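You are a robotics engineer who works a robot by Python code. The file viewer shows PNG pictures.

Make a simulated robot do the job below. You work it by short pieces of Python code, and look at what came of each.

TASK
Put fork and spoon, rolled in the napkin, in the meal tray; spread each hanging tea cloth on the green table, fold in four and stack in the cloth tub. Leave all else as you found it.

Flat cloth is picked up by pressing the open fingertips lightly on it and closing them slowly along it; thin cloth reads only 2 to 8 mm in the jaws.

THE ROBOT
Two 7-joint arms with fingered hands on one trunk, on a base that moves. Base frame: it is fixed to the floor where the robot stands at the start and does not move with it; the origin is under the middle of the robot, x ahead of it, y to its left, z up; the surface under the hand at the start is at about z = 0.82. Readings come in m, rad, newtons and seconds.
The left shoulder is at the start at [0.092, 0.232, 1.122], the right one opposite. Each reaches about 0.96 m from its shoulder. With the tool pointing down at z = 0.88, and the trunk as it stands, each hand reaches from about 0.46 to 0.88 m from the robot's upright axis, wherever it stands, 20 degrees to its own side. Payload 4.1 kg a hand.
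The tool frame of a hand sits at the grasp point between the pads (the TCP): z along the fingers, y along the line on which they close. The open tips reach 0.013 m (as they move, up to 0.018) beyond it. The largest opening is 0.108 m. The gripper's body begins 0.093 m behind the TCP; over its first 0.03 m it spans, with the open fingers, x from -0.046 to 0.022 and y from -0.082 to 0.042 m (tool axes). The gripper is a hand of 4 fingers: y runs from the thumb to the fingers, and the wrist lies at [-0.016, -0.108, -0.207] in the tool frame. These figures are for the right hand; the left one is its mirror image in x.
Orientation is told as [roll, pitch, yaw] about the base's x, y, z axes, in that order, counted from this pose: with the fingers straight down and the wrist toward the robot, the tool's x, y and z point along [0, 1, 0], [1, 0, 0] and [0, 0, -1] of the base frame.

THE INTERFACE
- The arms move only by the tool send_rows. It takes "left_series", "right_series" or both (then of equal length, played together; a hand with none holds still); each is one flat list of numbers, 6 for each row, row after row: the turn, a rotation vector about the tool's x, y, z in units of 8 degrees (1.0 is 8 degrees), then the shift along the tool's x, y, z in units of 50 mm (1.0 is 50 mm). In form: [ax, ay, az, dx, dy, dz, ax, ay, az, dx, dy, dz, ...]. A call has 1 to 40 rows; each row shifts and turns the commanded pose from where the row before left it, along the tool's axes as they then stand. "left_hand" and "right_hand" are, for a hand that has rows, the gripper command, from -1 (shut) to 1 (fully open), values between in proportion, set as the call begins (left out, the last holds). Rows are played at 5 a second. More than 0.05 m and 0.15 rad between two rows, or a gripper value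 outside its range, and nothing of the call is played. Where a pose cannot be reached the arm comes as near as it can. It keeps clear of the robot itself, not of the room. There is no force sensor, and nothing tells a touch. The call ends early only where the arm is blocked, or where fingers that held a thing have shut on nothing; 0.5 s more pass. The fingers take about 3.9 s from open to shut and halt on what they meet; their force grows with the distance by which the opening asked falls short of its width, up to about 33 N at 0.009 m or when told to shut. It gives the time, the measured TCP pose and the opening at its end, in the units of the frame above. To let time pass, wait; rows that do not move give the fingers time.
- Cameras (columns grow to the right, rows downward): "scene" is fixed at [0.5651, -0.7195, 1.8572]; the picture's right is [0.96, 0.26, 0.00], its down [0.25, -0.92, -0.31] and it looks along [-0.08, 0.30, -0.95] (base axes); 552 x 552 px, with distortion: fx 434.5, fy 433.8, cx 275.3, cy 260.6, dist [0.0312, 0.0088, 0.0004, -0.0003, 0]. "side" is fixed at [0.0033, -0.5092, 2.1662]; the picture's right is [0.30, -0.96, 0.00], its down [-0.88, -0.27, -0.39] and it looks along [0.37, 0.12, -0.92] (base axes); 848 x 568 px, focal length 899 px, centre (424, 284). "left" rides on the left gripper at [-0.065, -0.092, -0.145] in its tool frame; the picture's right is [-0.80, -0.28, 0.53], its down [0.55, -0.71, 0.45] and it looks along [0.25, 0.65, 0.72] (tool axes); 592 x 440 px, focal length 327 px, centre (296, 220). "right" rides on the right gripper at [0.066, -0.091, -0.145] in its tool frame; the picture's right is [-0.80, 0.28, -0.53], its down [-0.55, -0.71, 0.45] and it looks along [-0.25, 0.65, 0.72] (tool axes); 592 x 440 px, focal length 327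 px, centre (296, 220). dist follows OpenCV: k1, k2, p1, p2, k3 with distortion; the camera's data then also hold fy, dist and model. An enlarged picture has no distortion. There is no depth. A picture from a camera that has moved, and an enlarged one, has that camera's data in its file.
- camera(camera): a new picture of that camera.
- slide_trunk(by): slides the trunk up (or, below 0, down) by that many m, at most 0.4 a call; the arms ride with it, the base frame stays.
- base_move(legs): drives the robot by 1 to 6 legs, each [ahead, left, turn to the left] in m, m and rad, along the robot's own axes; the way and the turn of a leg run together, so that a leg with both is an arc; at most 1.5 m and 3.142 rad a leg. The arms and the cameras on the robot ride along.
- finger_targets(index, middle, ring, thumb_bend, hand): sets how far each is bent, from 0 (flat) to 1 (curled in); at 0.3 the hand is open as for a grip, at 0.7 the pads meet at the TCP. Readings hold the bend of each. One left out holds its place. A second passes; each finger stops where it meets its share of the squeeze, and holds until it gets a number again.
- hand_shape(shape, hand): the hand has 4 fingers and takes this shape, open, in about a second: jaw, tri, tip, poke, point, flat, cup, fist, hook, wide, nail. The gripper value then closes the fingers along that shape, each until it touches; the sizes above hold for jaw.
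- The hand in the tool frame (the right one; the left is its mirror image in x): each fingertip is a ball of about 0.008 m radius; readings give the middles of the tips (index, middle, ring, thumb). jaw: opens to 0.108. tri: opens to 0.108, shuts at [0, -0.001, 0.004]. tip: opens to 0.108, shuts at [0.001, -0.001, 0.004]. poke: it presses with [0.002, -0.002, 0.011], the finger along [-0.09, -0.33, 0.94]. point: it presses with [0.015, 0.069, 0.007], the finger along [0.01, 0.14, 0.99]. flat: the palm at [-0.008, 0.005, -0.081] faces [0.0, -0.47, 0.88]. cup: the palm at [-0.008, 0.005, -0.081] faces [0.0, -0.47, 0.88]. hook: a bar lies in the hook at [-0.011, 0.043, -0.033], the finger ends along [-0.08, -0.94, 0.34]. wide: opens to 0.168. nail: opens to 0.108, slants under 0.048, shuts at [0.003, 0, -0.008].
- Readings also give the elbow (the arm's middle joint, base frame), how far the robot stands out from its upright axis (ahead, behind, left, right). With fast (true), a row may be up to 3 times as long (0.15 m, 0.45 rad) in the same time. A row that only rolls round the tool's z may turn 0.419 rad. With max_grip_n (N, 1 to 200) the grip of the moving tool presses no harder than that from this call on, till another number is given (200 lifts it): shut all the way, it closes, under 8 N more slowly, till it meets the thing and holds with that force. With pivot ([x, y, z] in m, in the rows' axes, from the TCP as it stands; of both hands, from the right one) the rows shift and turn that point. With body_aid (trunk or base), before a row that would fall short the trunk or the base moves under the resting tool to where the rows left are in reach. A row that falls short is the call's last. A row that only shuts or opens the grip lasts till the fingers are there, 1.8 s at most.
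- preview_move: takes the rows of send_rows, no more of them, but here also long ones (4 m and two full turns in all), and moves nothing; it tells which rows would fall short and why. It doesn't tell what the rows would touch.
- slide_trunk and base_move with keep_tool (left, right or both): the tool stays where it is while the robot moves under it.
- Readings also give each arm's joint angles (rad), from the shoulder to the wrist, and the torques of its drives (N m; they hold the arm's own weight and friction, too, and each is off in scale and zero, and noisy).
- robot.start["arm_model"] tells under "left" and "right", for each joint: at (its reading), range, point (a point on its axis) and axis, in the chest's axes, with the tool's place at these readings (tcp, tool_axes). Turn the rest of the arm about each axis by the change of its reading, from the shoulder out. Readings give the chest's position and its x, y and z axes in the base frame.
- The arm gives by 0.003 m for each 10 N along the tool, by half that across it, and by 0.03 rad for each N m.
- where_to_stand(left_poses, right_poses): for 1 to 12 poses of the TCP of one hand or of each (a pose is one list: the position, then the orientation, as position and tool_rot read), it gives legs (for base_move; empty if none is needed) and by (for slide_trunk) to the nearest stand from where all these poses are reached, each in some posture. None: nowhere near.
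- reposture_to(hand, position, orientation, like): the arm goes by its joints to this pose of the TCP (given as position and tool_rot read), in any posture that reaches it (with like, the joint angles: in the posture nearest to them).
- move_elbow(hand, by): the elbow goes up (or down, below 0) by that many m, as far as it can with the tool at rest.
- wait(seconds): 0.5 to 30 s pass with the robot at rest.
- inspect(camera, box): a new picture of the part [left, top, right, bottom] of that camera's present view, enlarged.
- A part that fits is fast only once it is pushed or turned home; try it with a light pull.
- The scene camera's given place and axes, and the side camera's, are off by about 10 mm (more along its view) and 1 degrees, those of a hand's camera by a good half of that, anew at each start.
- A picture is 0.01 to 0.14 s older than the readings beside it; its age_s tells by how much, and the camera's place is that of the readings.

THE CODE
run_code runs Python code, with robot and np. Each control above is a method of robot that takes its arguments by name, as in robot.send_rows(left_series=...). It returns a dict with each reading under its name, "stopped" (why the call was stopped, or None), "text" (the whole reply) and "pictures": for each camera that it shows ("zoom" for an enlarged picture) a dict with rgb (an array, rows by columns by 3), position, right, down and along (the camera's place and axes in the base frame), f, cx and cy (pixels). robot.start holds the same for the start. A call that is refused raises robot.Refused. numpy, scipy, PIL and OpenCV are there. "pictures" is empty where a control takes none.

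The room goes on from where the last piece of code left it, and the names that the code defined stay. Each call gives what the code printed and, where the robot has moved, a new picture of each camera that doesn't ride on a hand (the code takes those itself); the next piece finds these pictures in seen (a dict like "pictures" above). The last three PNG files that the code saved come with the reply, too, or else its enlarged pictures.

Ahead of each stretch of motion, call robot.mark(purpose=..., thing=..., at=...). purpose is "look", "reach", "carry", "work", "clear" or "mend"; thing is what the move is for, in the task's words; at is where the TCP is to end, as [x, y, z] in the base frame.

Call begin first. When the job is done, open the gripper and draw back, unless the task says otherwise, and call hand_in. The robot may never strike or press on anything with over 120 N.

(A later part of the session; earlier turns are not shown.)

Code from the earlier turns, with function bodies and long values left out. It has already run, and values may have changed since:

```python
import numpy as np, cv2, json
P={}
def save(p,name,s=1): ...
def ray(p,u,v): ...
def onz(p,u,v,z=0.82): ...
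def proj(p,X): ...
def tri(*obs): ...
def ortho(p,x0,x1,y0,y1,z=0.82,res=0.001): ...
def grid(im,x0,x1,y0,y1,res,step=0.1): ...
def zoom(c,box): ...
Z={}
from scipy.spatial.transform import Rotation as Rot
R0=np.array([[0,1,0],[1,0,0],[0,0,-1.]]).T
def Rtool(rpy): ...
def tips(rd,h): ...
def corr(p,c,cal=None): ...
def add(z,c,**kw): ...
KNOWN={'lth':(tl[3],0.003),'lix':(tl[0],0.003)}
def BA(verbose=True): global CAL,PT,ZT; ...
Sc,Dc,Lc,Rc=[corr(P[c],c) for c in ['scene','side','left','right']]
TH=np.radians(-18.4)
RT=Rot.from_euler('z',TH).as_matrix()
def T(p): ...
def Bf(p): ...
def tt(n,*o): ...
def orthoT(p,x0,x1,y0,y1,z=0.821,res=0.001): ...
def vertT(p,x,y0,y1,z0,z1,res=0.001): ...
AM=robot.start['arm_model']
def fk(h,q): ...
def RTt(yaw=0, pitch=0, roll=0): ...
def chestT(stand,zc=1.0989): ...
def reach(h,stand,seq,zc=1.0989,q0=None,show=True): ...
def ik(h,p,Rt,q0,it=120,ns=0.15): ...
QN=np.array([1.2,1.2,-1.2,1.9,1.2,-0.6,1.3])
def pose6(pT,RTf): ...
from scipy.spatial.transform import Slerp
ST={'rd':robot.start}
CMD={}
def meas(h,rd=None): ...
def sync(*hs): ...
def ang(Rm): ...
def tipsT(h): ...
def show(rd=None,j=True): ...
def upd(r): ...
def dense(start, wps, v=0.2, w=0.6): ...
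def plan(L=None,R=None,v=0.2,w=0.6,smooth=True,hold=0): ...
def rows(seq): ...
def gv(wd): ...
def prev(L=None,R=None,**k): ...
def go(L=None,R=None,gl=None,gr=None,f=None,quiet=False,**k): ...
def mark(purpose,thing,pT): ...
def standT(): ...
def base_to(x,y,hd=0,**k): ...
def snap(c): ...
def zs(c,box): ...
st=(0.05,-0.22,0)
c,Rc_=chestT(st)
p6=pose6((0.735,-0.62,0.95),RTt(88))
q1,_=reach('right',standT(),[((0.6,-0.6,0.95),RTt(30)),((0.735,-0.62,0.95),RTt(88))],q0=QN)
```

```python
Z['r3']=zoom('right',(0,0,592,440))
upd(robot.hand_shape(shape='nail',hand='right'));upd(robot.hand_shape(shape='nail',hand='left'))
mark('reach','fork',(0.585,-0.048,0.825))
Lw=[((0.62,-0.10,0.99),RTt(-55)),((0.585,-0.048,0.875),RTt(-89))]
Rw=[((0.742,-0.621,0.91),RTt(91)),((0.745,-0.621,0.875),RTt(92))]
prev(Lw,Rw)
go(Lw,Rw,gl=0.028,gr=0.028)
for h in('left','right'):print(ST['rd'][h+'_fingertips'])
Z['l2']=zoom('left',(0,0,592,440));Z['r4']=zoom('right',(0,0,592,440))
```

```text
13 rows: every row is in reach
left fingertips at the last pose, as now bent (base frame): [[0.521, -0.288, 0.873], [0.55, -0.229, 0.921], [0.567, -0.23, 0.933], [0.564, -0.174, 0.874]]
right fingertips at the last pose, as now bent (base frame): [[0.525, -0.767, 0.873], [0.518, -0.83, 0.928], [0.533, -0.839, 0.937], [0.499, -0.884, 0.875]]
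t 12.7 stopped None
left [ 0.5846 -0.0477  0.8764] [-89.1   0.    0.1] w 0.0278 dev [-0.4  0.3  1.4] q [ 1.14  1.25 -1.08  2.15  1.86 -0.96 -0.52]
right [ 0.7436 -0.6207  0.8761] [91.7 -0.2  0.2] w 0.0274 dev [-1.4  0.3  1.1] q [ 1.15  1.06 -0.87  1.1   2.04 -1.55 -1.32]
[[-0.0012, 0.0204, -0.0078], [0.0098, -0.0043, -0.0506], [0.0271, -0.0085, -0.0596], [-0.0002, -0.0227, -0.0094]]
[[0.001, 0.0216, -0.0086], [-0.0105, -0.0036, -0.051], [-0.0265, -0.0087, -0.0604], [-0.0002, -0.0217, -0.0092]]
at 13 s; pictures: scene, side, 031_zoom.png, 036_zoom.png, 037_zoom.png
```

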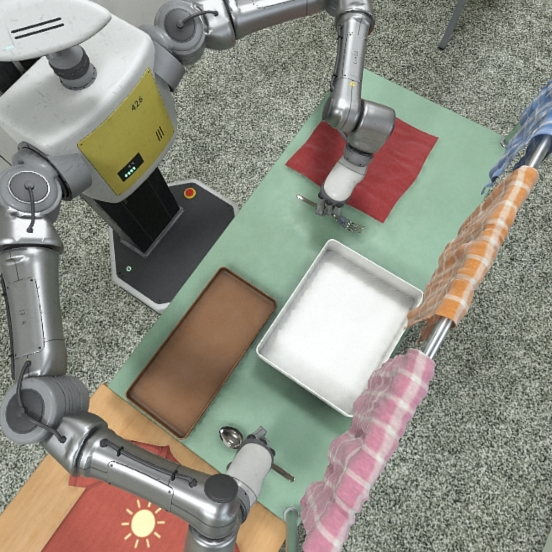

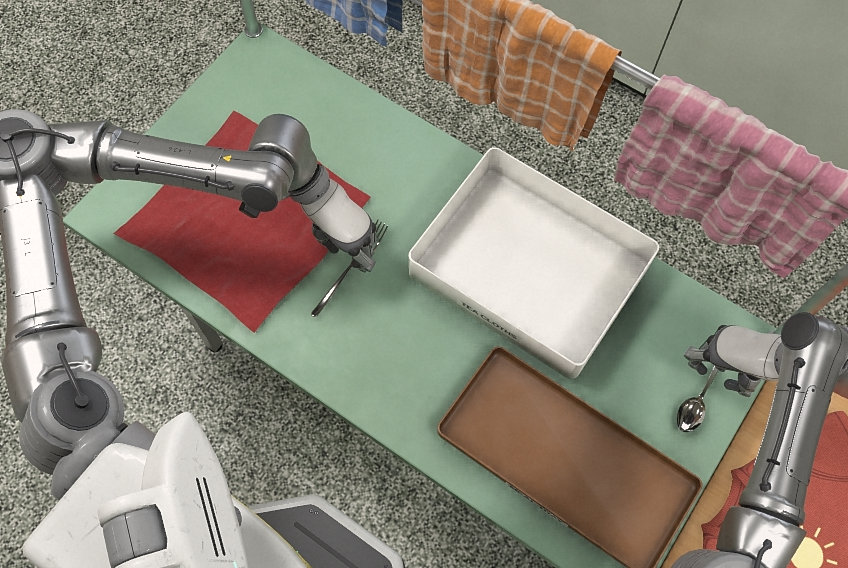

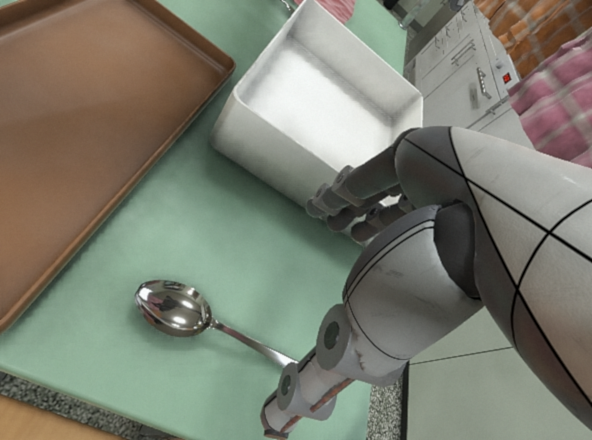

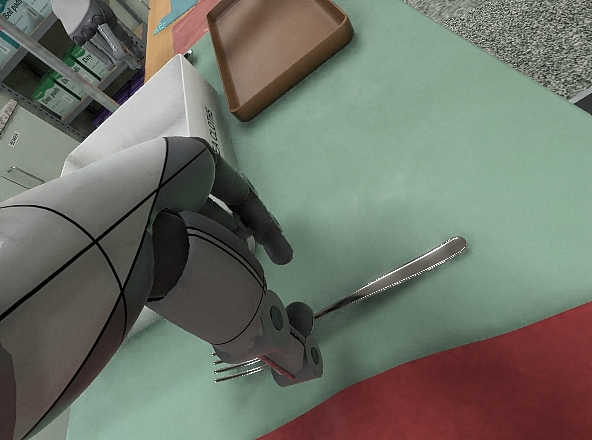

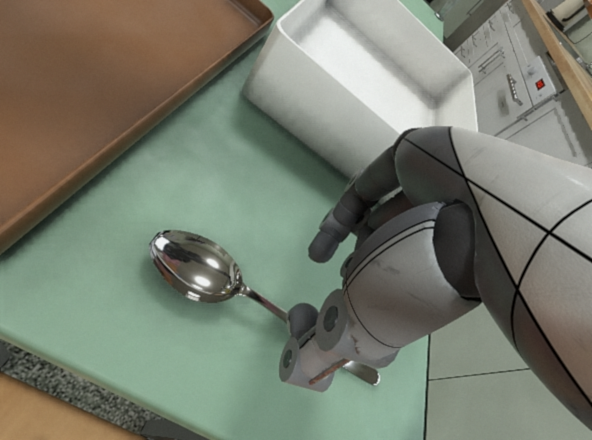

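```python
add(Z['r3'],'right',stip=(135,293),sneck=(213,322))
add(Z['r4'],'right',stip=(151,244),sneck=(244,290),send=(379,380))
add(Z['l2'],'left',fend=(466,242),t1=(215,380.5))
add(Z['s7'],'scene',sneck=(204,249));add(Z['d7'],'side',sneck=(351,361))
add(Z['r4'],'right',rix=(320.5,250),rth=(303,317))
add(Z['l2'],'left',lix2=(281,252),lth2=(298,317))
tr,tl=tips(ST['rd'],'right'),tips(ST['rd'],'left')
KNOWN.update(rix=(tr[0],0.0015),rth=(tr[3],0.0015),lix2=(tl[0],0.0015),lth2=(tl[3],0.0015))
BA(False)
for k in ('stip','sneck','send','fend','t1','t4'):print(k,T(PT[k]))
l2=corr(Z['l2'],'left');r4=corr(Z['r4'],'right');r3=corr(Z['r3'],'right')
for uv,z in [((320,315),0.83),((350,299),0.829),((400,274),0.827)]:print(T(onz(l2,*uv,z)))
for uv,z in [((260,299),0.833),((287,318),0.833)]:print(T(onz(r4,*uv,z)))
for uv,z in [((240,334),0.833),((280,357),0.833)]:print(T(onz(r3,*uv,z)))
```

```text
cost 17.273225497065003 zt 0.8179556286949962 0.002104804739769376
scene [ 0.0028 -0.0233  0.0069 -0.0044 -0.0037  0.007 ]
side [ 0.0029  0.0101  0.0085  0.0021 -0.0011 -0.0036]
left [-0.0004 -0.0018 -0.0038 -0.0006 -0.0011 -0.007 ]
right [ 0.0005 -0.0088  0.0014 -0.0015 -0.0007  0.0011]
nNL [0.4952 0.1665 0.821 ] [0.0017 0.0022 0.0027]
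nFL [0.7801 0.0636 0.8209] [0.0018 0.0017 0.0027]
nFR [ 0.6844 -0.2235  0.8207] [0.0014 0.0013 0.0023]
nNR [ 0.3974 -0.1218  0.82  ] [0.0014 0.0016 0.0026]
fend [ 0.451  -0.2006  0.818 ] [0.0011 0.001  0.0021]
tNL [0.4958 0.2618 0.8161] [0.0018 0.0026 0.0029]
lth [0.6117 0.0021 1.0298] [0.0015 0.0018 0.0022]
lix [ 0.7375 -0.0145  1.0288] [0.0016 0.0017 0.0022]
t1 [ 0.6376 -0.2527  0.8384] [0.0011 0.0009 0.0019]
t4 [ 0.6338 -0.2706  0.836 ] [0.0028 0.0017 0.004 ]
uNL [ 0.5656 -0.3292  0.8944] [0.0015 0.0011 0.0026]
uFL [ 0.7927 -0.4025  0.8929] [0.0015 0.001  0.0022]
send [ 0.6129 -0.8538  0.8209] [0.0012 0.0011 0.002 ]
postR [ 0.6225 -0.9173  0.8223] [0.0015 0.0016 0.0024]
stip [ 0.4315 -0.801   0.8291] [0.0011 0.0012 0.0026]
ca [ 0.3192 -0.8692  0.7633] [0.0017 0.0017 0.0045]
cb [ 0.4153 -0.9008  0.7616] [0.0016 0.0017 0.0046]
yFR [ 0.3618 -0.8373  0.8459] [0.0015 0.0016 0.0043]
sun [ 0.3202 -1.027   0.7702] [0.0018 0.0021 0.0046]
sneck [ 0.4911 -0.817   0.8351] [0.0013 0.0011 0.0026]
rix [ 0.5148 -0.8029  0.8844] [0.0012 0.0011 0.0013]
rth [ 0.5037 -0.8437  0.8856] [0.0012 0.0011 0.0014]
lix2 [ 0.5323 -0.2488  0.8841] [0.001  0.0013 0.0013]
lth2 [ 0.5463 -0.2085  0.886 ] [0.001  0.0012 0.0014]
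stip [ 0.6623 -0.6239  0.8291]
sneck [ 0.7238 -0.6202  0.8351]
send [ 0.851  -0.6167  0.8209]
fend [ 0.4912 -0.048   0.818 ]
t1 [ 0.6847 -0.0386  0.8384]
t4 [ 0.6868 -0.0567  0.836 ]
[ 0.5952 -0.0471  0.83  ]
[ 0.5716 -0.0471  0.829 ]
[ 0.5354 -0.0463  0.827 ]
[ 0.7366 -0.6188  0.833 ]
[ 0.7587 -0.62    0.833 ]
[ 0.7484 -0.6175  0.833 ]
[ 0.7888 -0.6197  0.833 ]
at 13 s; pictures: none, as the robot has not moved
```

```python
mark('reach','fork and spoon',(0.583,-0.0475,0.819))
go([((0.583,-0.0485,0.835),RTt(-89)),((0.583,-0.0485,0.8185),RTt(-89),0.04)],[((0.751,-0.6195,0.835),RTt(92)),((0.751,-0.6195,0.8185),RTt(92),0.04)],v=0.1)
for h in('left','right'):print(tipsT(h)[[0,3]],ST['rd'][h+'_joint torques'])
a=zs('left',(180,160,480,380));b=zs('right',(150,160,450,380))
```

```text
t 14.2 stopped None
left [ 0.5825 -0.0482  0.8204] [-89.2  -0.    0.1] w 0.0283 dev [-0.5  0.3  1.9] q [ 1.09  1.22 -1.17  2.13  1.77 -0.87 -0.55]
right [ 0.7501 -0.6189  0.8212] [91.7 -0.1  0.2] w 0.0276 dev [-0.9  0.6  2.7] q [ 1.11  1.   -0.9   1.03  2.01 -1.5  -1.4 ]
[[ 0.5816 -0.0686  0.8282]
 [ 0.582  -0.0255  0.8298]] [16.93, 10.72, 9.96, 2.96, -0.42, -0.13, 0.18]
[[ 0.7469 -0.5969  0.829 ]
 [ 0.751  -0.6405  0.8304]] [25.11, 12.65, 9.13, 1.44, -0.23, -0.02, -0.02]
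at 14 s; pictures: scene, side, 040_zoom.png, 041_zoom.png
```

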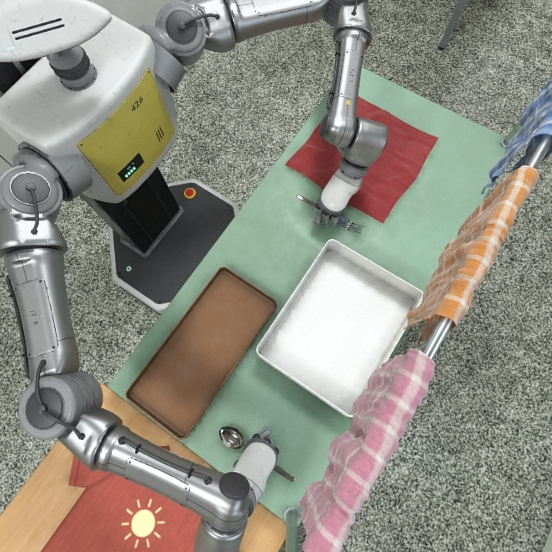

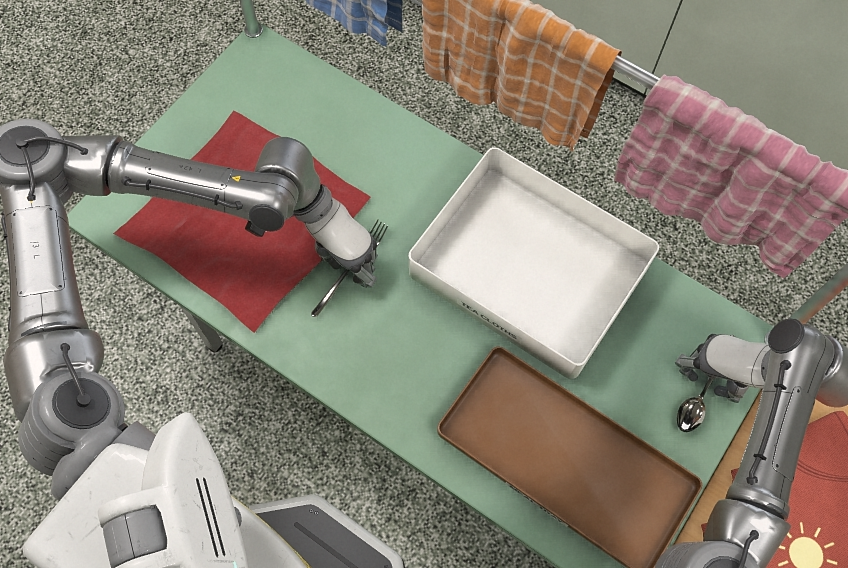

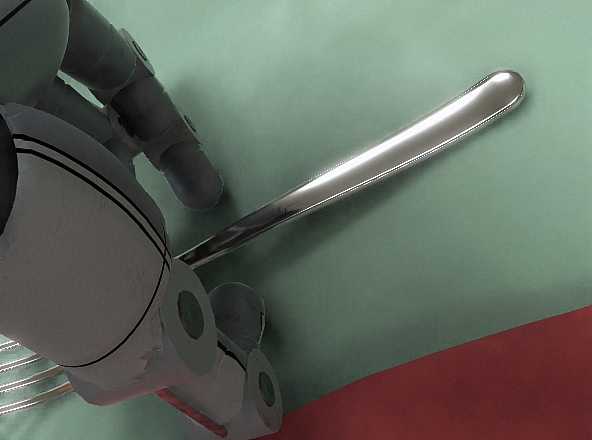

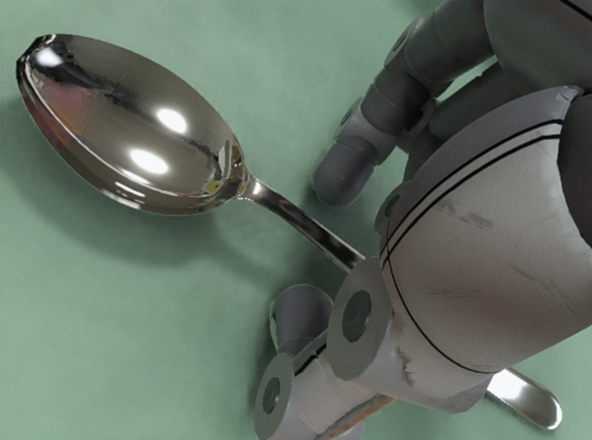

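```python
def here(h,d=(0,0,0),R=None,v=None):
    w=(CMD[h][0]+np.array(d),R if R is not None else CMD[h][1]);return w+(v,) if v else w
def grip(gl=None,gr=None,f=None,hold=0):
    return go([here('left')] if gl is not None else None,[here('right')] if gr is not None else None,gl=gl,gr=gr,f=f,hold=hold)
grip(0,0,f=5,hold=3)
for h in('left','right'):print(tipsT(h)[[0,3]])
mark('carry','fork and spoon',(0.583,-0.0485,0.85))
go([here('left',(0,0,0.032))],[here('right',(0,0,0.032))],v=0.04)
a=zs('left',(130,110,530,410));b=zs('right',(80,110,480,410))
```

```text
t 16.6 stopped None
left [ 0.5825 -0.0478  0.8204] [-89.1   0.    0.1] w 0.0038 dev [-0.5  0.7  1.9] q [ 1.09  1.22 -1.17  2.13  1.77 -0.88 -0.55]
right [ 0.7499 -0.6192  0.8205] [91.7 -0.1  0.3] w 0.0 dev [-1.1  0.3  2. ] q [ 1.11  1.   -0.9   1.03  2.01 -1.5  -1.4 ]
[[ 0.5803 -0.0572  0.8294]
 [ 0.5799 -0.0393  0.8292]]
[[ 0.7458 -0.6129  0.8288]
 [ 0.7471 -0.6236  0.8297]]
t 18.7 stopped None
left [ 0.5824 -0.0476  0.8514] [-89.2  -0.    0. ] w 0.0036 dev [-0.6  0.9  0.9] q [ 1.12  1.24 -1.13  2.15  1.83 -0.92 -0.53]
right [ 0.75   -0.6191  0.8523] [91.7 -0.1  0.2] w 0.0 dev [-1.   0.4  1.8] q [ 1.13  1.02 -0.88  1.06  2.02 -1.53 -1.36]
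at 19 s; pictures: scene, side, 045_zoom.png, 046_zoom.png
```

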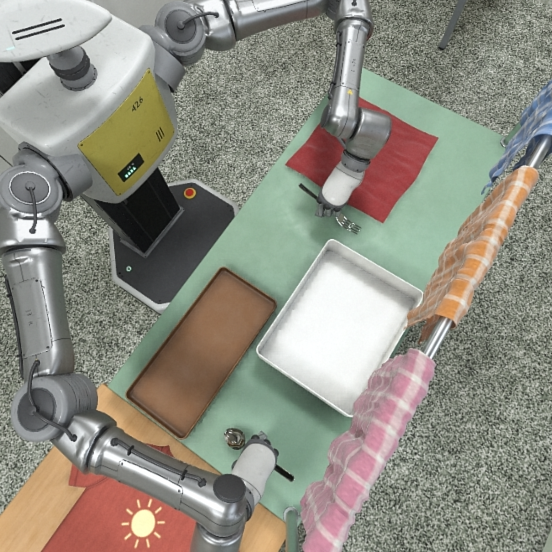

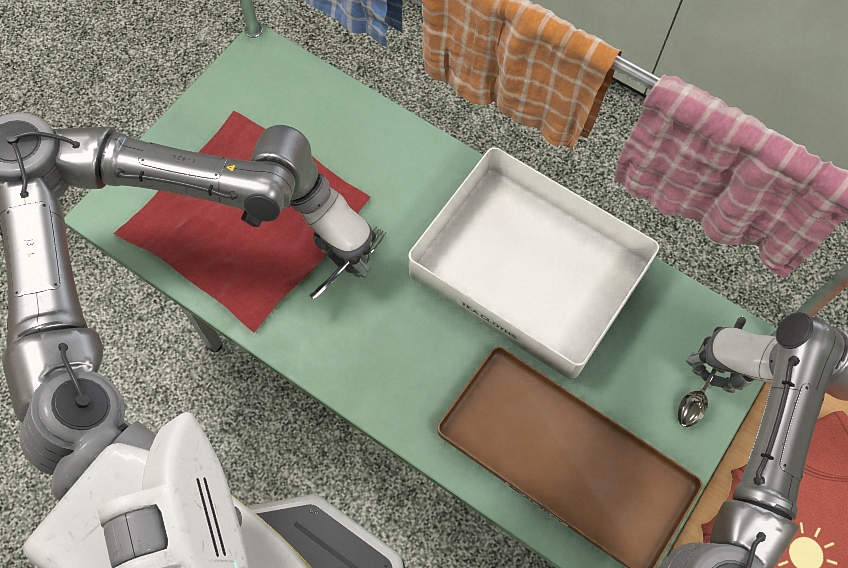

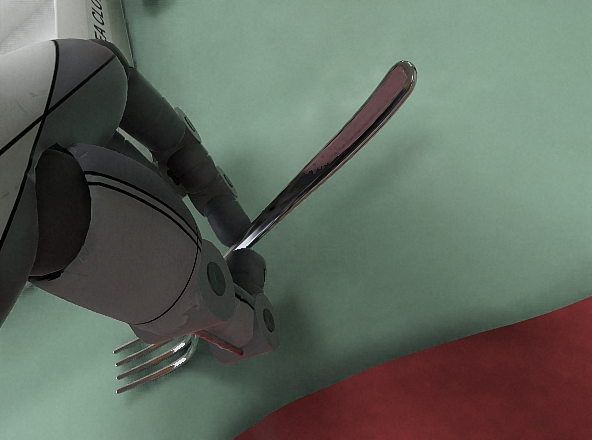

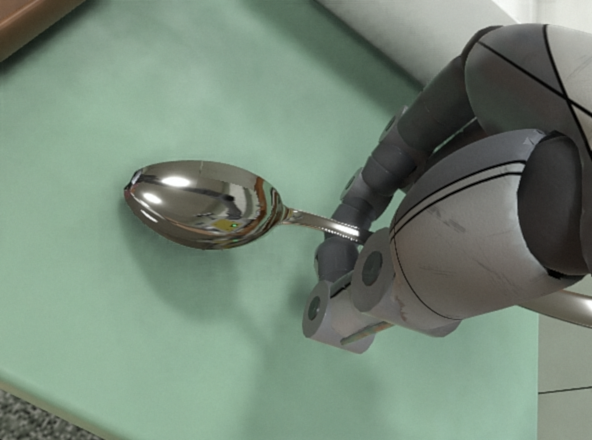

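```python
c1=zs('side',(640,300,790,440));c2=zs('side',(280,205,430,325));c3=zs('right',(200,220,380,350))
```

```text
at 19 s; pictures: 048_zoom.png, 049_zoom.png, 050_zoom.png
```

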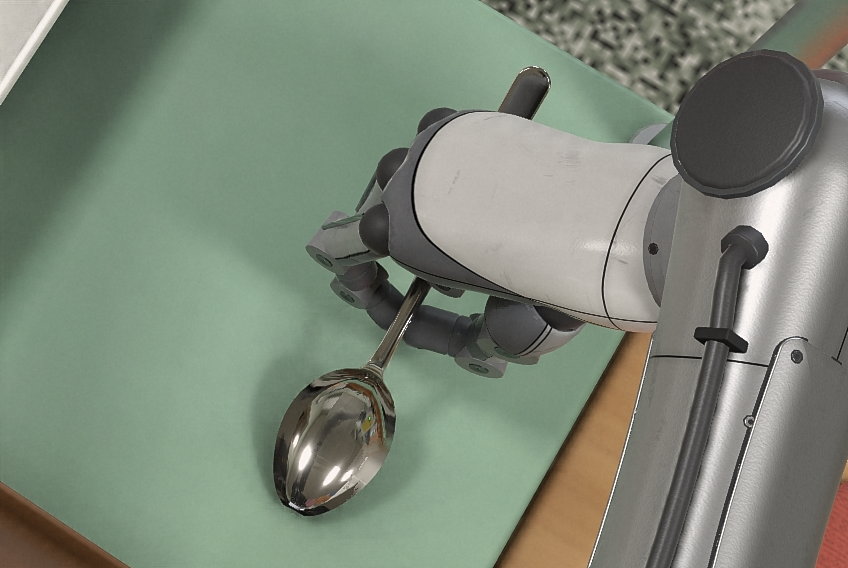

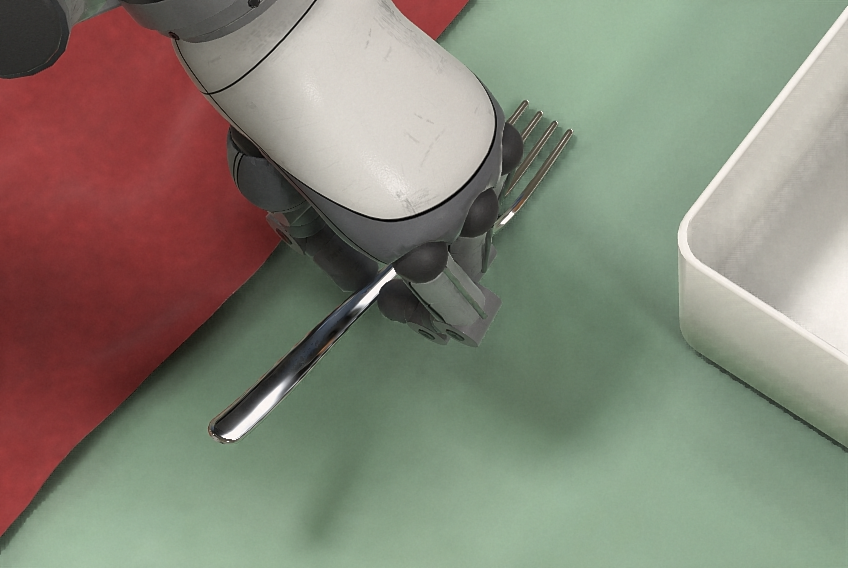

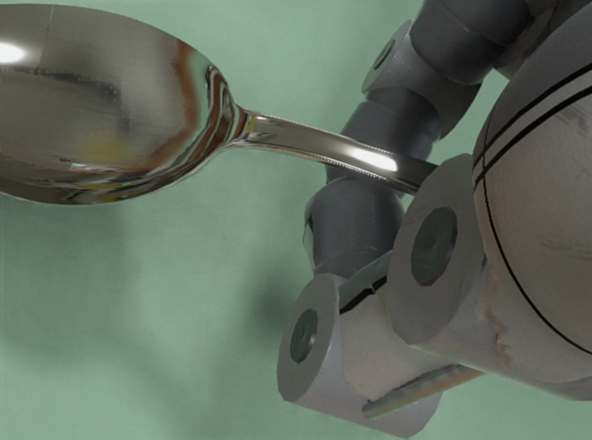

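```python
tt('spoon tip',(c1,303,516),(b,125,189));tt('spoon neck',(c1,375,367),(b,286,215))
tt('fork end',(c2,218,439),(a,408,62));tt('fork t1',(c2,527,101),(a,118,392))
for h in('left','right'):print(tipsT(h),ST['rd'][h+'_bend'])
Dc=corr(P['side'],'side');Sc=corr(P['scene'],'scene')
e=zs('scene',(215,410,307,502))
```

```text
spoon tip [ 0.6739 -0.6247  0.8232] [0.0003, 0.0003]
spoon neck [ 0.7262 -0.6164  0.8563] [0.0005, 0.0005]
fork end [ 0.4972 -0.0506  0.8915] [0.0, 0.0]
fork t1 [ 0.6792 -0.038   0.8235] [0.0005, 0.0005]
[[ 0.5802 -0.057   0.8604]
 [ 0.5915 -0.0443  0.9131]
 [ 0.6085 -0.0412  0.9208]
 [ 0.5799 -0.0391  0.8602]] [0.73, 0.99, 1.0, 0.29]
[[ 0.7467 -0.6121  0.8592]
 [ 0.7591 -0.6219  0.9102]
 [ 0.7779 -0.624   0.9185]
 [ 0.7474 -0.6242  0.8603]] [0.73, 0.97, 0.99, 0.27]
at 19 s; pictures: 051_zoom.png
```

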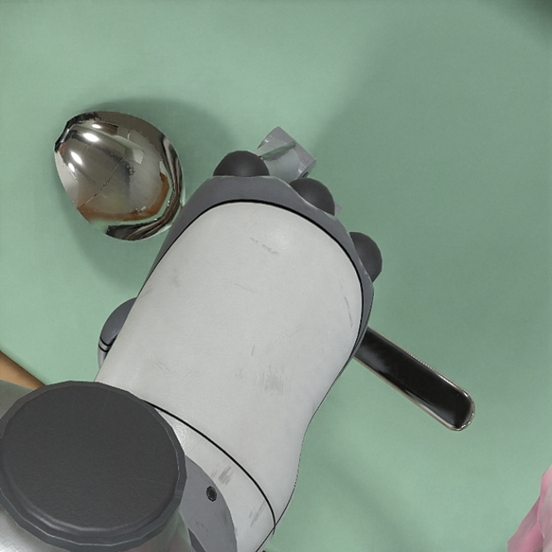

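```python
mark('mend','fork and spoon',(0.583,-0.0485,0.82))
go([here('left',(0,0,-0.031))],[here('right',(0,0,-0.031))],v=0.05,quiet=True)
grip(0.032,0.032,hold=3)
go([here('left',(0,0,0.05))],[here('right',(0,0,0.05))],v=0.12,quiet=True)
upd(robot.hand_shape(shape='tri',hand='right'));upd(robot.hand_shape(shape='tri',hand='left'))
show()
for h in('left','right'):print(ST['rd'][h+'_fingertips'])
a=zs('left',(130,110,530,410));b=zs('right',(80,140,480,440));c1=zs('side',(640,300,790,440))
```

```text
t 22.3 stopped None
left [ 0.582  -0.0483  0.8209] [-89.1   0.1   0.1] w 0.0338 dev [-1.   0.2  1.4] q [ 1.08  1.22 -1.15  2.13  1.77 -0.88 -0.55]
right [ 0.7498 -0.6195  0.8212] [91.7 -0.1  0.3] w 0.0326 dev [-1.2 -0.   1.7] q [ 1.1   0.99 -0.88  1.03  2.   -1.51 -1.4 ]
t 25.2 stopped None
left [ 0.5821 -0.0479  0.8698] [-89.2  -0.    0.1] w 0.0994 dev [-0.9  0.6  0.3] q [ 1.14  1.25 -1.1   2.15  1.85 -0.94 -0.52]
right [ 0.7495 -0.6193  0.8707] [91.7 -0.1  0.2] w 0.1039 dev [-1.5  0.2  1.2] q [ 1.16  1.04 -0.88  1.07  2.03 -1.55 -1.34]
[[-0.0087, 0.0586, 0.0044], [0.01, 0.057, 0.004], [0.027, -0.0086, -0.0598], [0.0064, -0.0592, 0.0012]]
[[0.0106, 0.0611, 0.0048], [-0.0089, 0.0619, 0.0044], [-0.0266, -0.0076, -0.0603], [-0.007, -0.0617, 0.0021]]
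at 25 s; pictures: scene, side, 057_zoom.png, 058_zoom.png, 059_zoom.png
```

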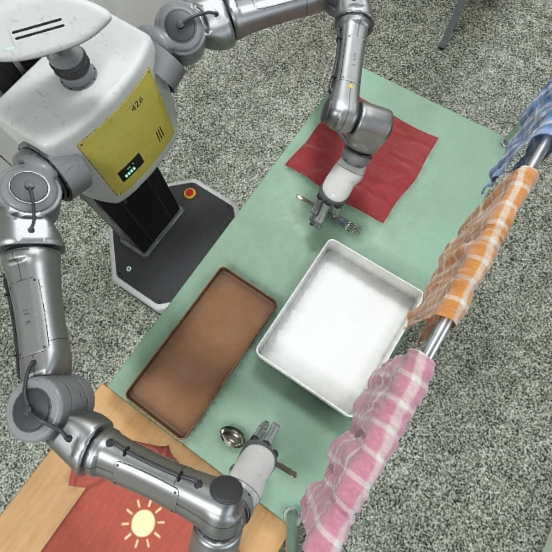

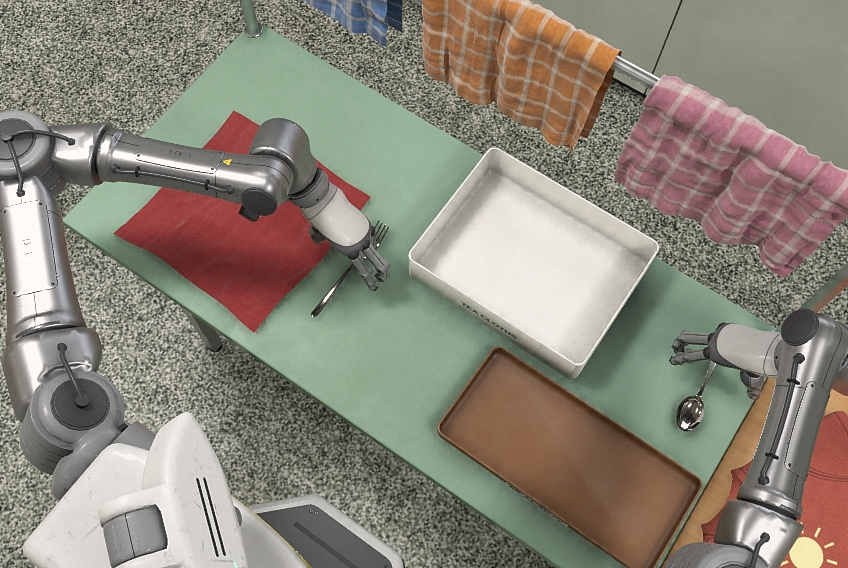

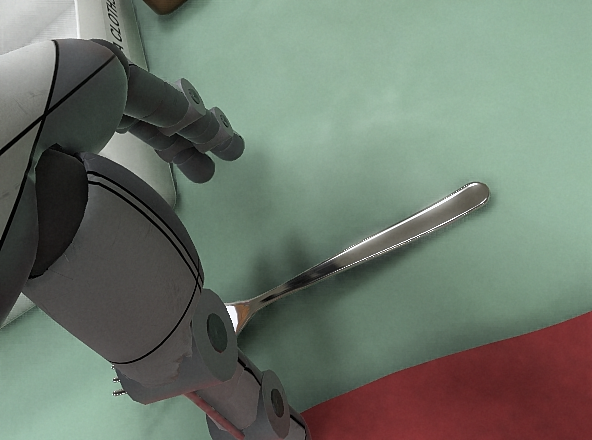

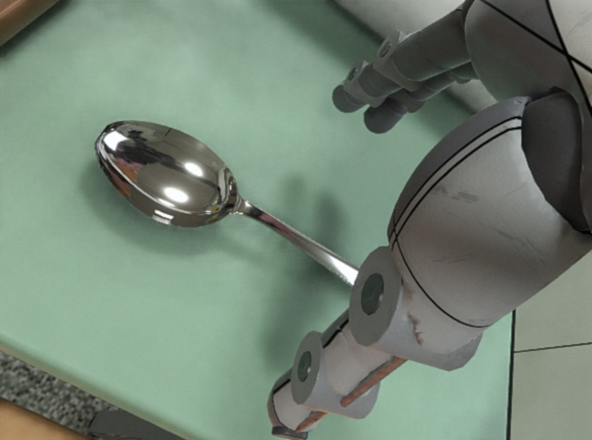

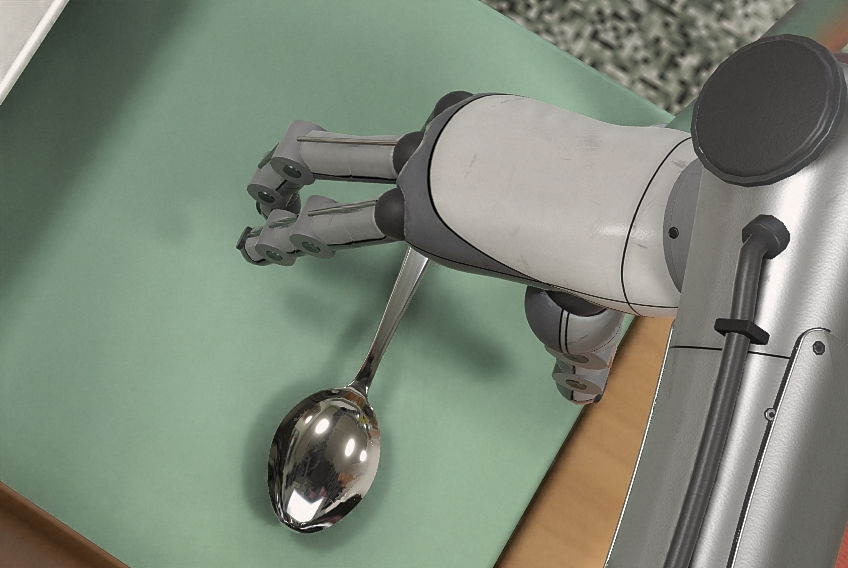

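```python
n=tt('spoon neck',(c1,357,387),(b,241,204));tt('spoon tip',(c1,299,532),(b,98,143))
for uv in [(280,227),(345,274)]:print(T(onz(b,*uv,0.834)))
for uv,z in [((255,304),0.829),((320,271),0.829),((400,229),0.826),((487,189),0.822)]:print(T(onz(a,*uv,z)))
mark('mend','fork and spoon',(0.586,-0.0475,0.835))
go([((0.587,-0.048,0.845),RTt(-89))],[((0.747,-0.619,0.845),RTt(93))],gl=0.028,gr=0.028,v=0.02,hold=6)
for h in('left','right'):print(ST['rd'][h+'_fingertips'])
a=zs('left',(180,160,480,380));b=zs('right',(150,160,450,380))
```

```text
spoon neck [ 0.7246 -0.6165  0.8356] [0.0, 0.0]
spoon tip [ 0.6645 -0.6254  0.8319] [0.0004, 0.0004]
[ 0.7449 -0.6149  0.834 ]
[ 0.7815 -0.6173  0.834 ]
[ 0.603  -0.0496  0.829 ]
[ 0.5681 -0.0479  0.829 ]
[ 0.5292 -0.0481  0.826 ]
[ 0.4913 -0.0466  0.822 ]
t 28.1 stopped None
left [ 0.5864 -0.0475  0.8453] [-89.2  -0.    0.1] w 0.0298 dev [-0.6  0.5  0.3] q [ 1.1   1.23 -1.12  2.13  1.81 -0.92 -0.54]
right [ 0.7462 -0.6186  0.8466] [92.7  0.2 -0.1] w 0.0288 dev [-0.8  0.4  1.6] q [ 1.12  1.02 -0.88  1.07  2.02 -1.53 -1.38]
[[-0.01, 0.0209, 0.0043], [0.0096, 0.0217, 0.0041], [0.027, -0.0086, -0.0598], [0.0009, -0.023, 0.0029]]
[[0.0089, 0.021, 0.0041], [-0.0093, 0.0208, 0.0042], [-0.0266, -0.0076, -0.0603], [-0.0007, -0.0226, 0.0026]]
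at 28 s; pictures: scene, side, 062_zoom.png, 063_zoom.png
```

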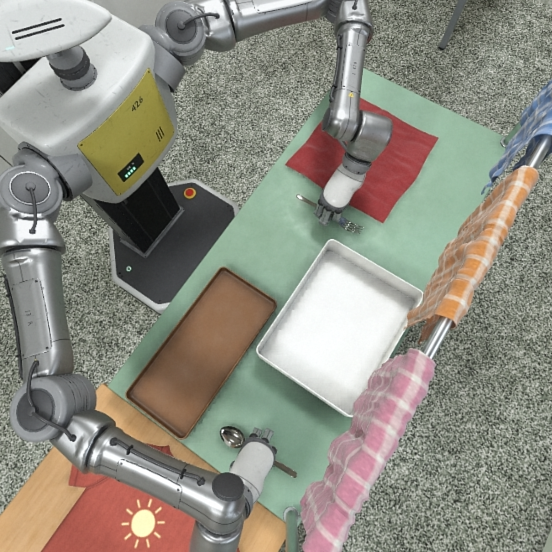

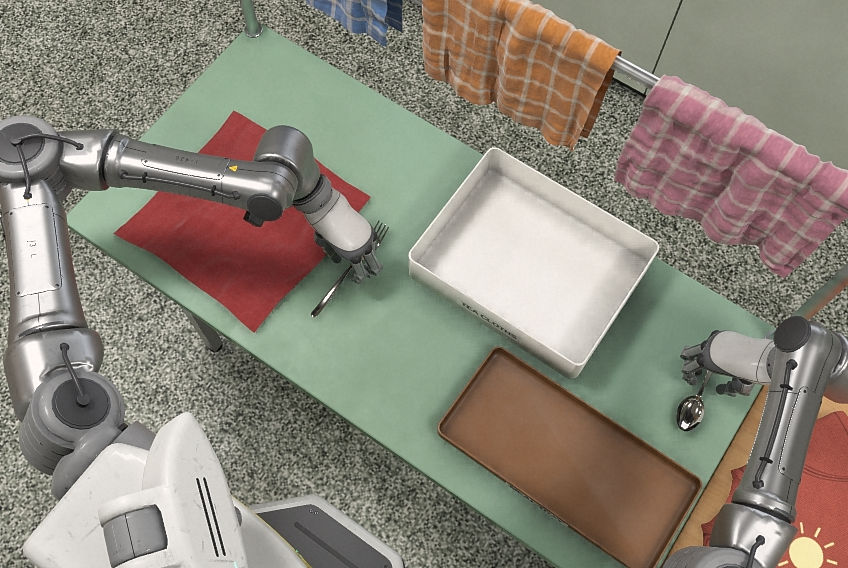

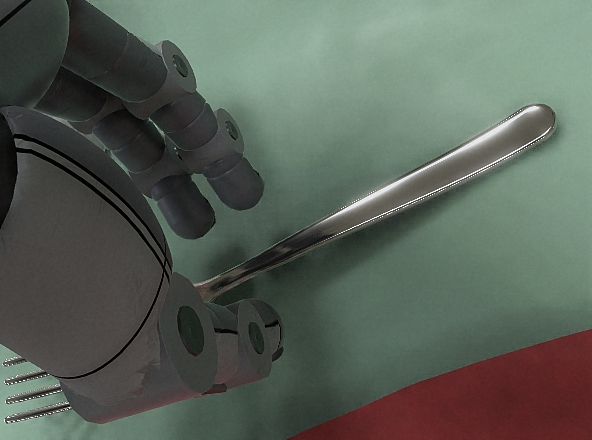

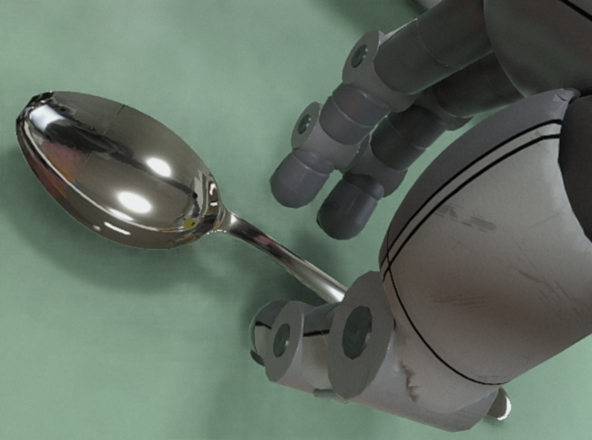

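```python
go([((0.588,-0.049,0.8322),RTt(-90))],[((0.747,-0.6165,0.8365),RTt(93))],v=0.04,quiet=True)
grip(0,0,f=12,hold=3)
for h in('left','right'):print(ST['rd'][h+'_fingertips'])
mark('carry','fork and spoon',(0.588,-0.049,0.88))
go([here('left',(0,0,0.045))],[here('right',(0,0,0.045))],v=0.06)
a=zs('left',(130,110,530,410));b=zs('right',(80,110,480,410))
```

```text
t 31.7 stopped None
left [ 0.5873 -0.0483  0.8334] [-89.9  -0.1   0. ] w 0.0026 dev [-0.7  0.7  1.2] q [ 1.1   1.22 -1.14  2.12  1.81 -0.91 -0.57]
right [ 0.7461 -0.6164  0.8383] [92.7  0.2 -0.1] w 0.0024 dev [-0.9  0.1  1.8] q [ 1.11  1.02 -0.88  1.07  2.02 -1.52 -1.38]
[[-0.0107, 0.0051, 0.0049], [0.0089, 0.007, 0.0033], [0.0272, -0.0058, -0.0701], [-0.0002, -0.013, 0.003]]
[[0.0092, 0.006, 0.004], [-0.0085, 0.005, 0.0036], [-0.0268, -0.0055, -0.0696], [0.0006, -0.0116, 0.0022]]
t 33.0 stopped None
left [ 0.5872 -0.0481  0.8781] [-89.9  -0.1   0. ] w 0.0022 dev [-0.8  0.9  0.9] q [ 1.16  1.25 -1.09  2.13  1.88 -0.97 -0.55]
right [ 0.7459 -0.6163  0.8835] [92.7  0.2 -0.1] w 0.0029 dev [-1.1  0.2  2. ] q [ 1.17  1.06 -0.89  1.1   2.05 -1.56 -1.34]
at 33 s; pictures: scene, side, 068_zoom.png, 069_zoom.png
```

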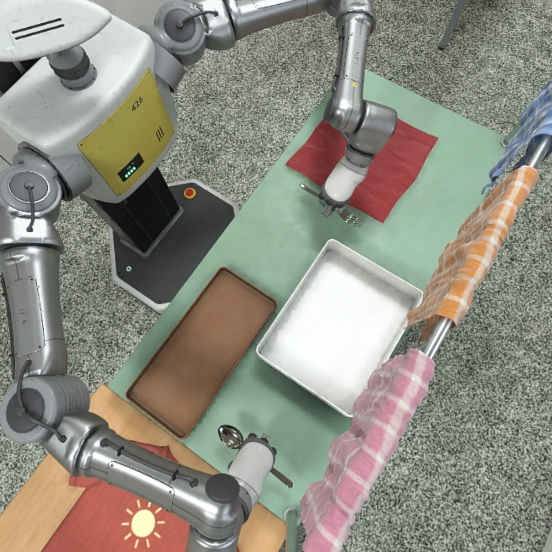

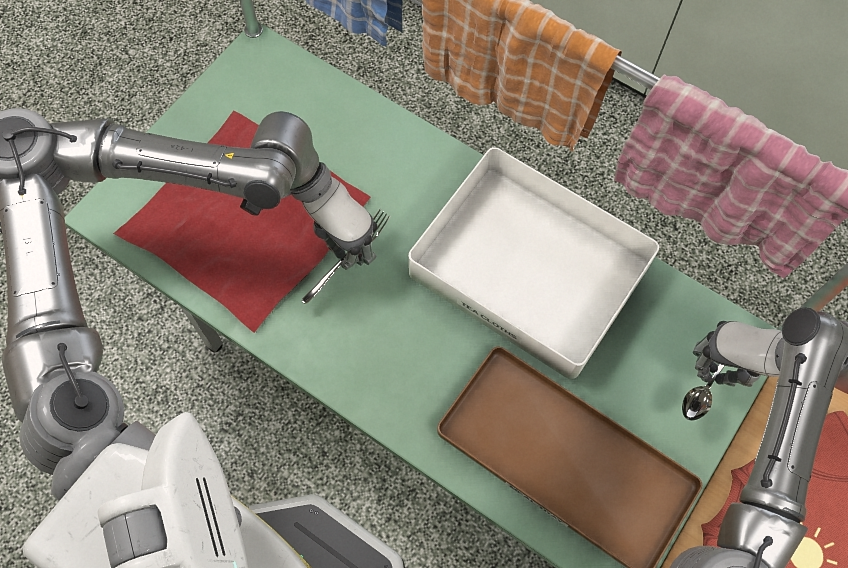

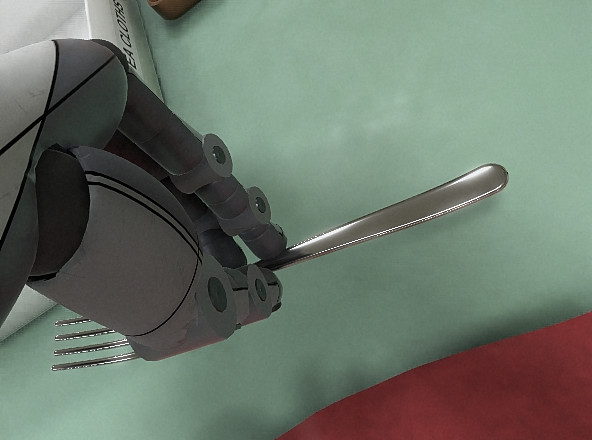

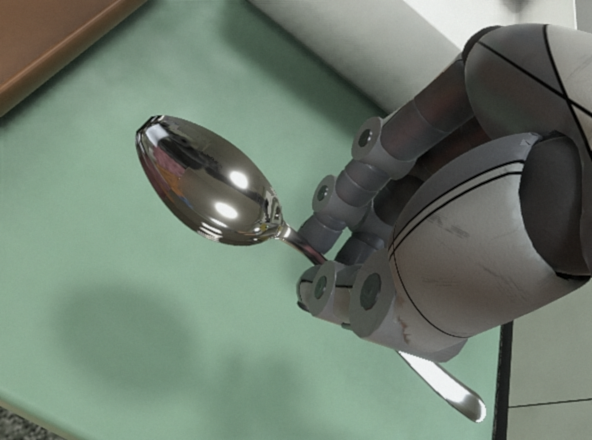

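```python
c1=zs('side',(640,300,790,440));c2=zs('side',(280,190,430,320))
mark('carry','spoon',(0.62,0.165,0.84))
Lw=[((0.60,-0.01,0.92),RTt(-70)),((0.66,0.04,0.92),RTt(-20))]
Rw=[((0.72,-0.59,0.95),RTt(80)),((0.70,-0.33,0.95),RTt(8))]
prev(Lw,Rw)
go(Lw,Rw)
base_to(-0.03,0.15,0)
show()
a=zs('left',(0,0,592,440));b=zs('right',(0,0,592,440));c1=zs('side',(60,60,440,340))
```

```text
14 rows: every row is in reach
left fingertips at the last pose, as now bent (base frame): [[0.636, -0.181, 0.916], [0.65, -0.167, 0.917], [0.651, -0.145, 0.992], [0.629, -0.162, 0.918]]
right fingertips at the last pose, as now bent (base frame): [[0.567, -0.526, 0.947], [0.562, -0.544, 0.947], [0.549, -0.559, 1.022], [0.547, -0.53, 0.948]]
STOPPED stopped in row 14 (right hand): the held thing left the tool; the commanded pose is now the measured one
time: 37.2
left_position: [0.6388, -0.169, 0.9209]
left_tool_rot: [0.0, -0.005, -0.67]
left_grip_width: 0.0
left_shape: tri
left_bend: [0.71, 0.72, 1.0, 0.69]
left_fingertips: [[-0.0087, 0.0024, 0.004], [0.0095, 0.0023, 0.001], [0.027, -0.0056, -0.071], [-0.002, -0.0065, 0.0022]]
left_joint angles: [1.124, 1.4, -1.133, 2.241, 1.065, -1.004, 0.92]
left_joint torques: [17.49, 10.09, 10.99, 1.76, -1.4, 0.12, 0.22]
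left_elbow: [0.419, 0.226, 1.137]
right_position: [0.5597, -0.5332, 0.9507]
right_tool_rot: [0.0, 0.002, -0.178]
right_grip_width: 0.0
right_shape: tri
right_bend: [0.71, 0.72, 1.0, 0.7
t 37.2 stopped stopped in row 14 (right hand): the held thing left the tool; the commanded pose is now the measured one
left [0.6595 0.0413 0.9209] [-20.    0.3   0. ] w 0.0 dev [-0.5  1.3  0.9] q [ 1.12  1.4  -1.13  2.24  1.06 -1.    0.92]
right [ 0.6994 -0.3293  0.9507] [ 8.2 -0.1  0. ] w 0.0 dev [-0.6  0.7  0.7] q [ 1.34  0.94 -1.18  2.1   0.96 -1.41  1.33]
stand [ 0.0382 -0.1412  0.2945] stopped in leg 1: the held thing left the tool; the commanded pose is now the measured one
t 39.6 stopped stopped in leg 1: the held thing left the tool; the commanded pose is now the measured one
left [0.6421 0.1326 0.9202] [-19.6   0.3  -0.2] w 0.0 dev [0. 0. 0.] q [ 1.12  1.4  -1.13  2.24  1.07 -1.    0.92]
right [ 0.6845 -0.2375  0.951 ] [ 8.5 -0.1 -0.1] w 0.0 dev [0. 0. 0.] q [ 1.34  0.94 -1.18  2.1   0.96 -1.41  1.33]
at 40 s; pictures: scene, side, 076_zoom.png, 077_zoom.png, 078_zoom.png
```

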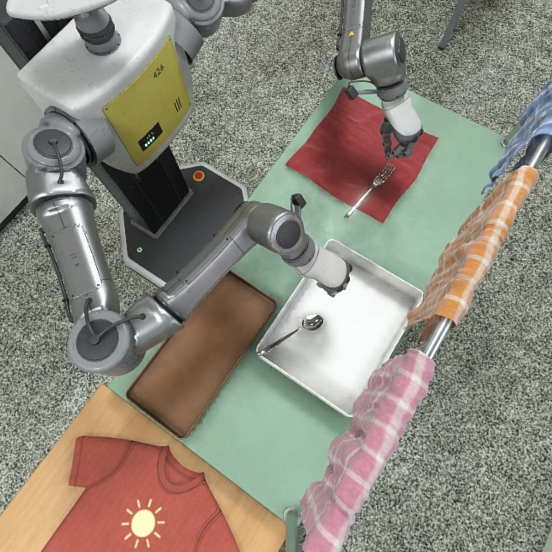

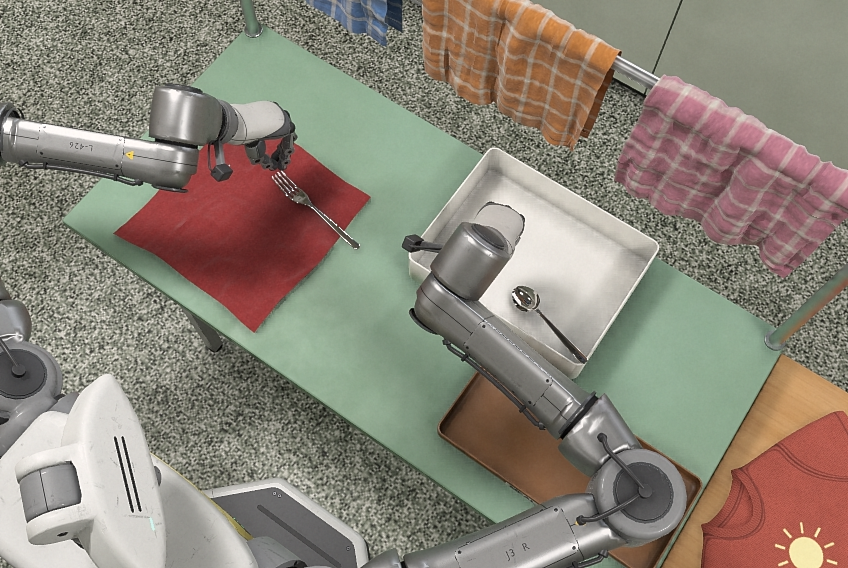

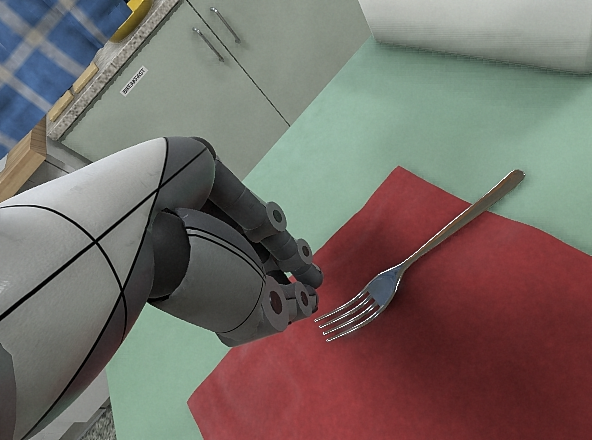

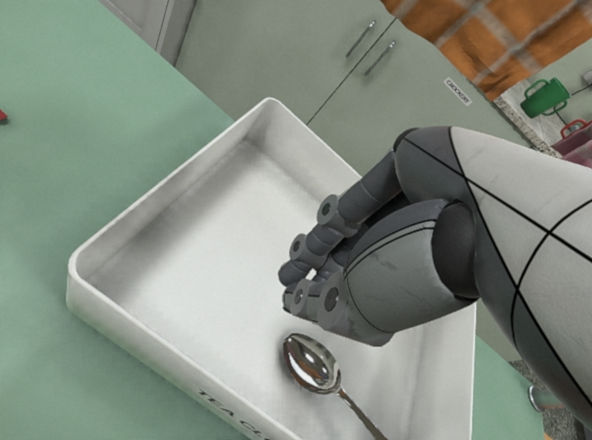

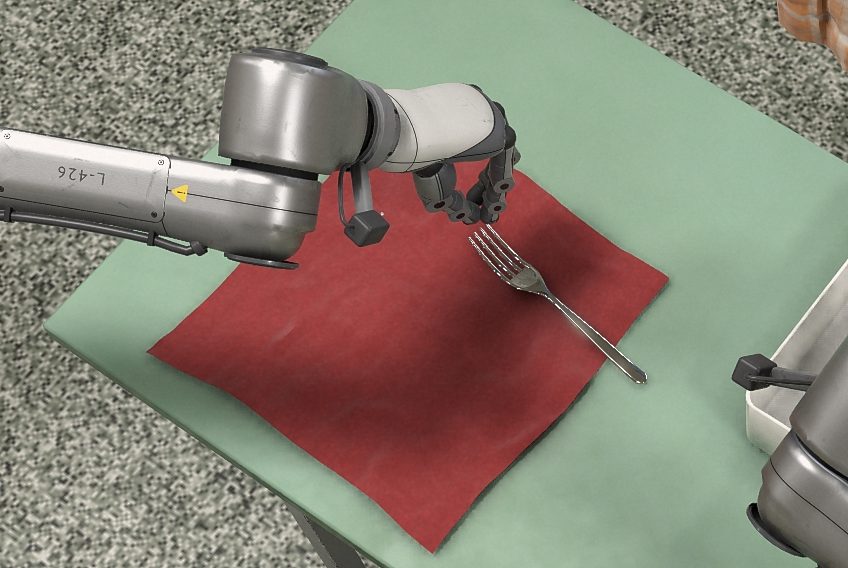

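```python
c2=zs('side',(470,265,620,385));e=zs('scene',(240,285,332,377));b=zs('right',(220,290,422,440))
```

```text
at 40 s; pictures: 080_zoom.png, 081_zoom.png, 082_zoom.png
```

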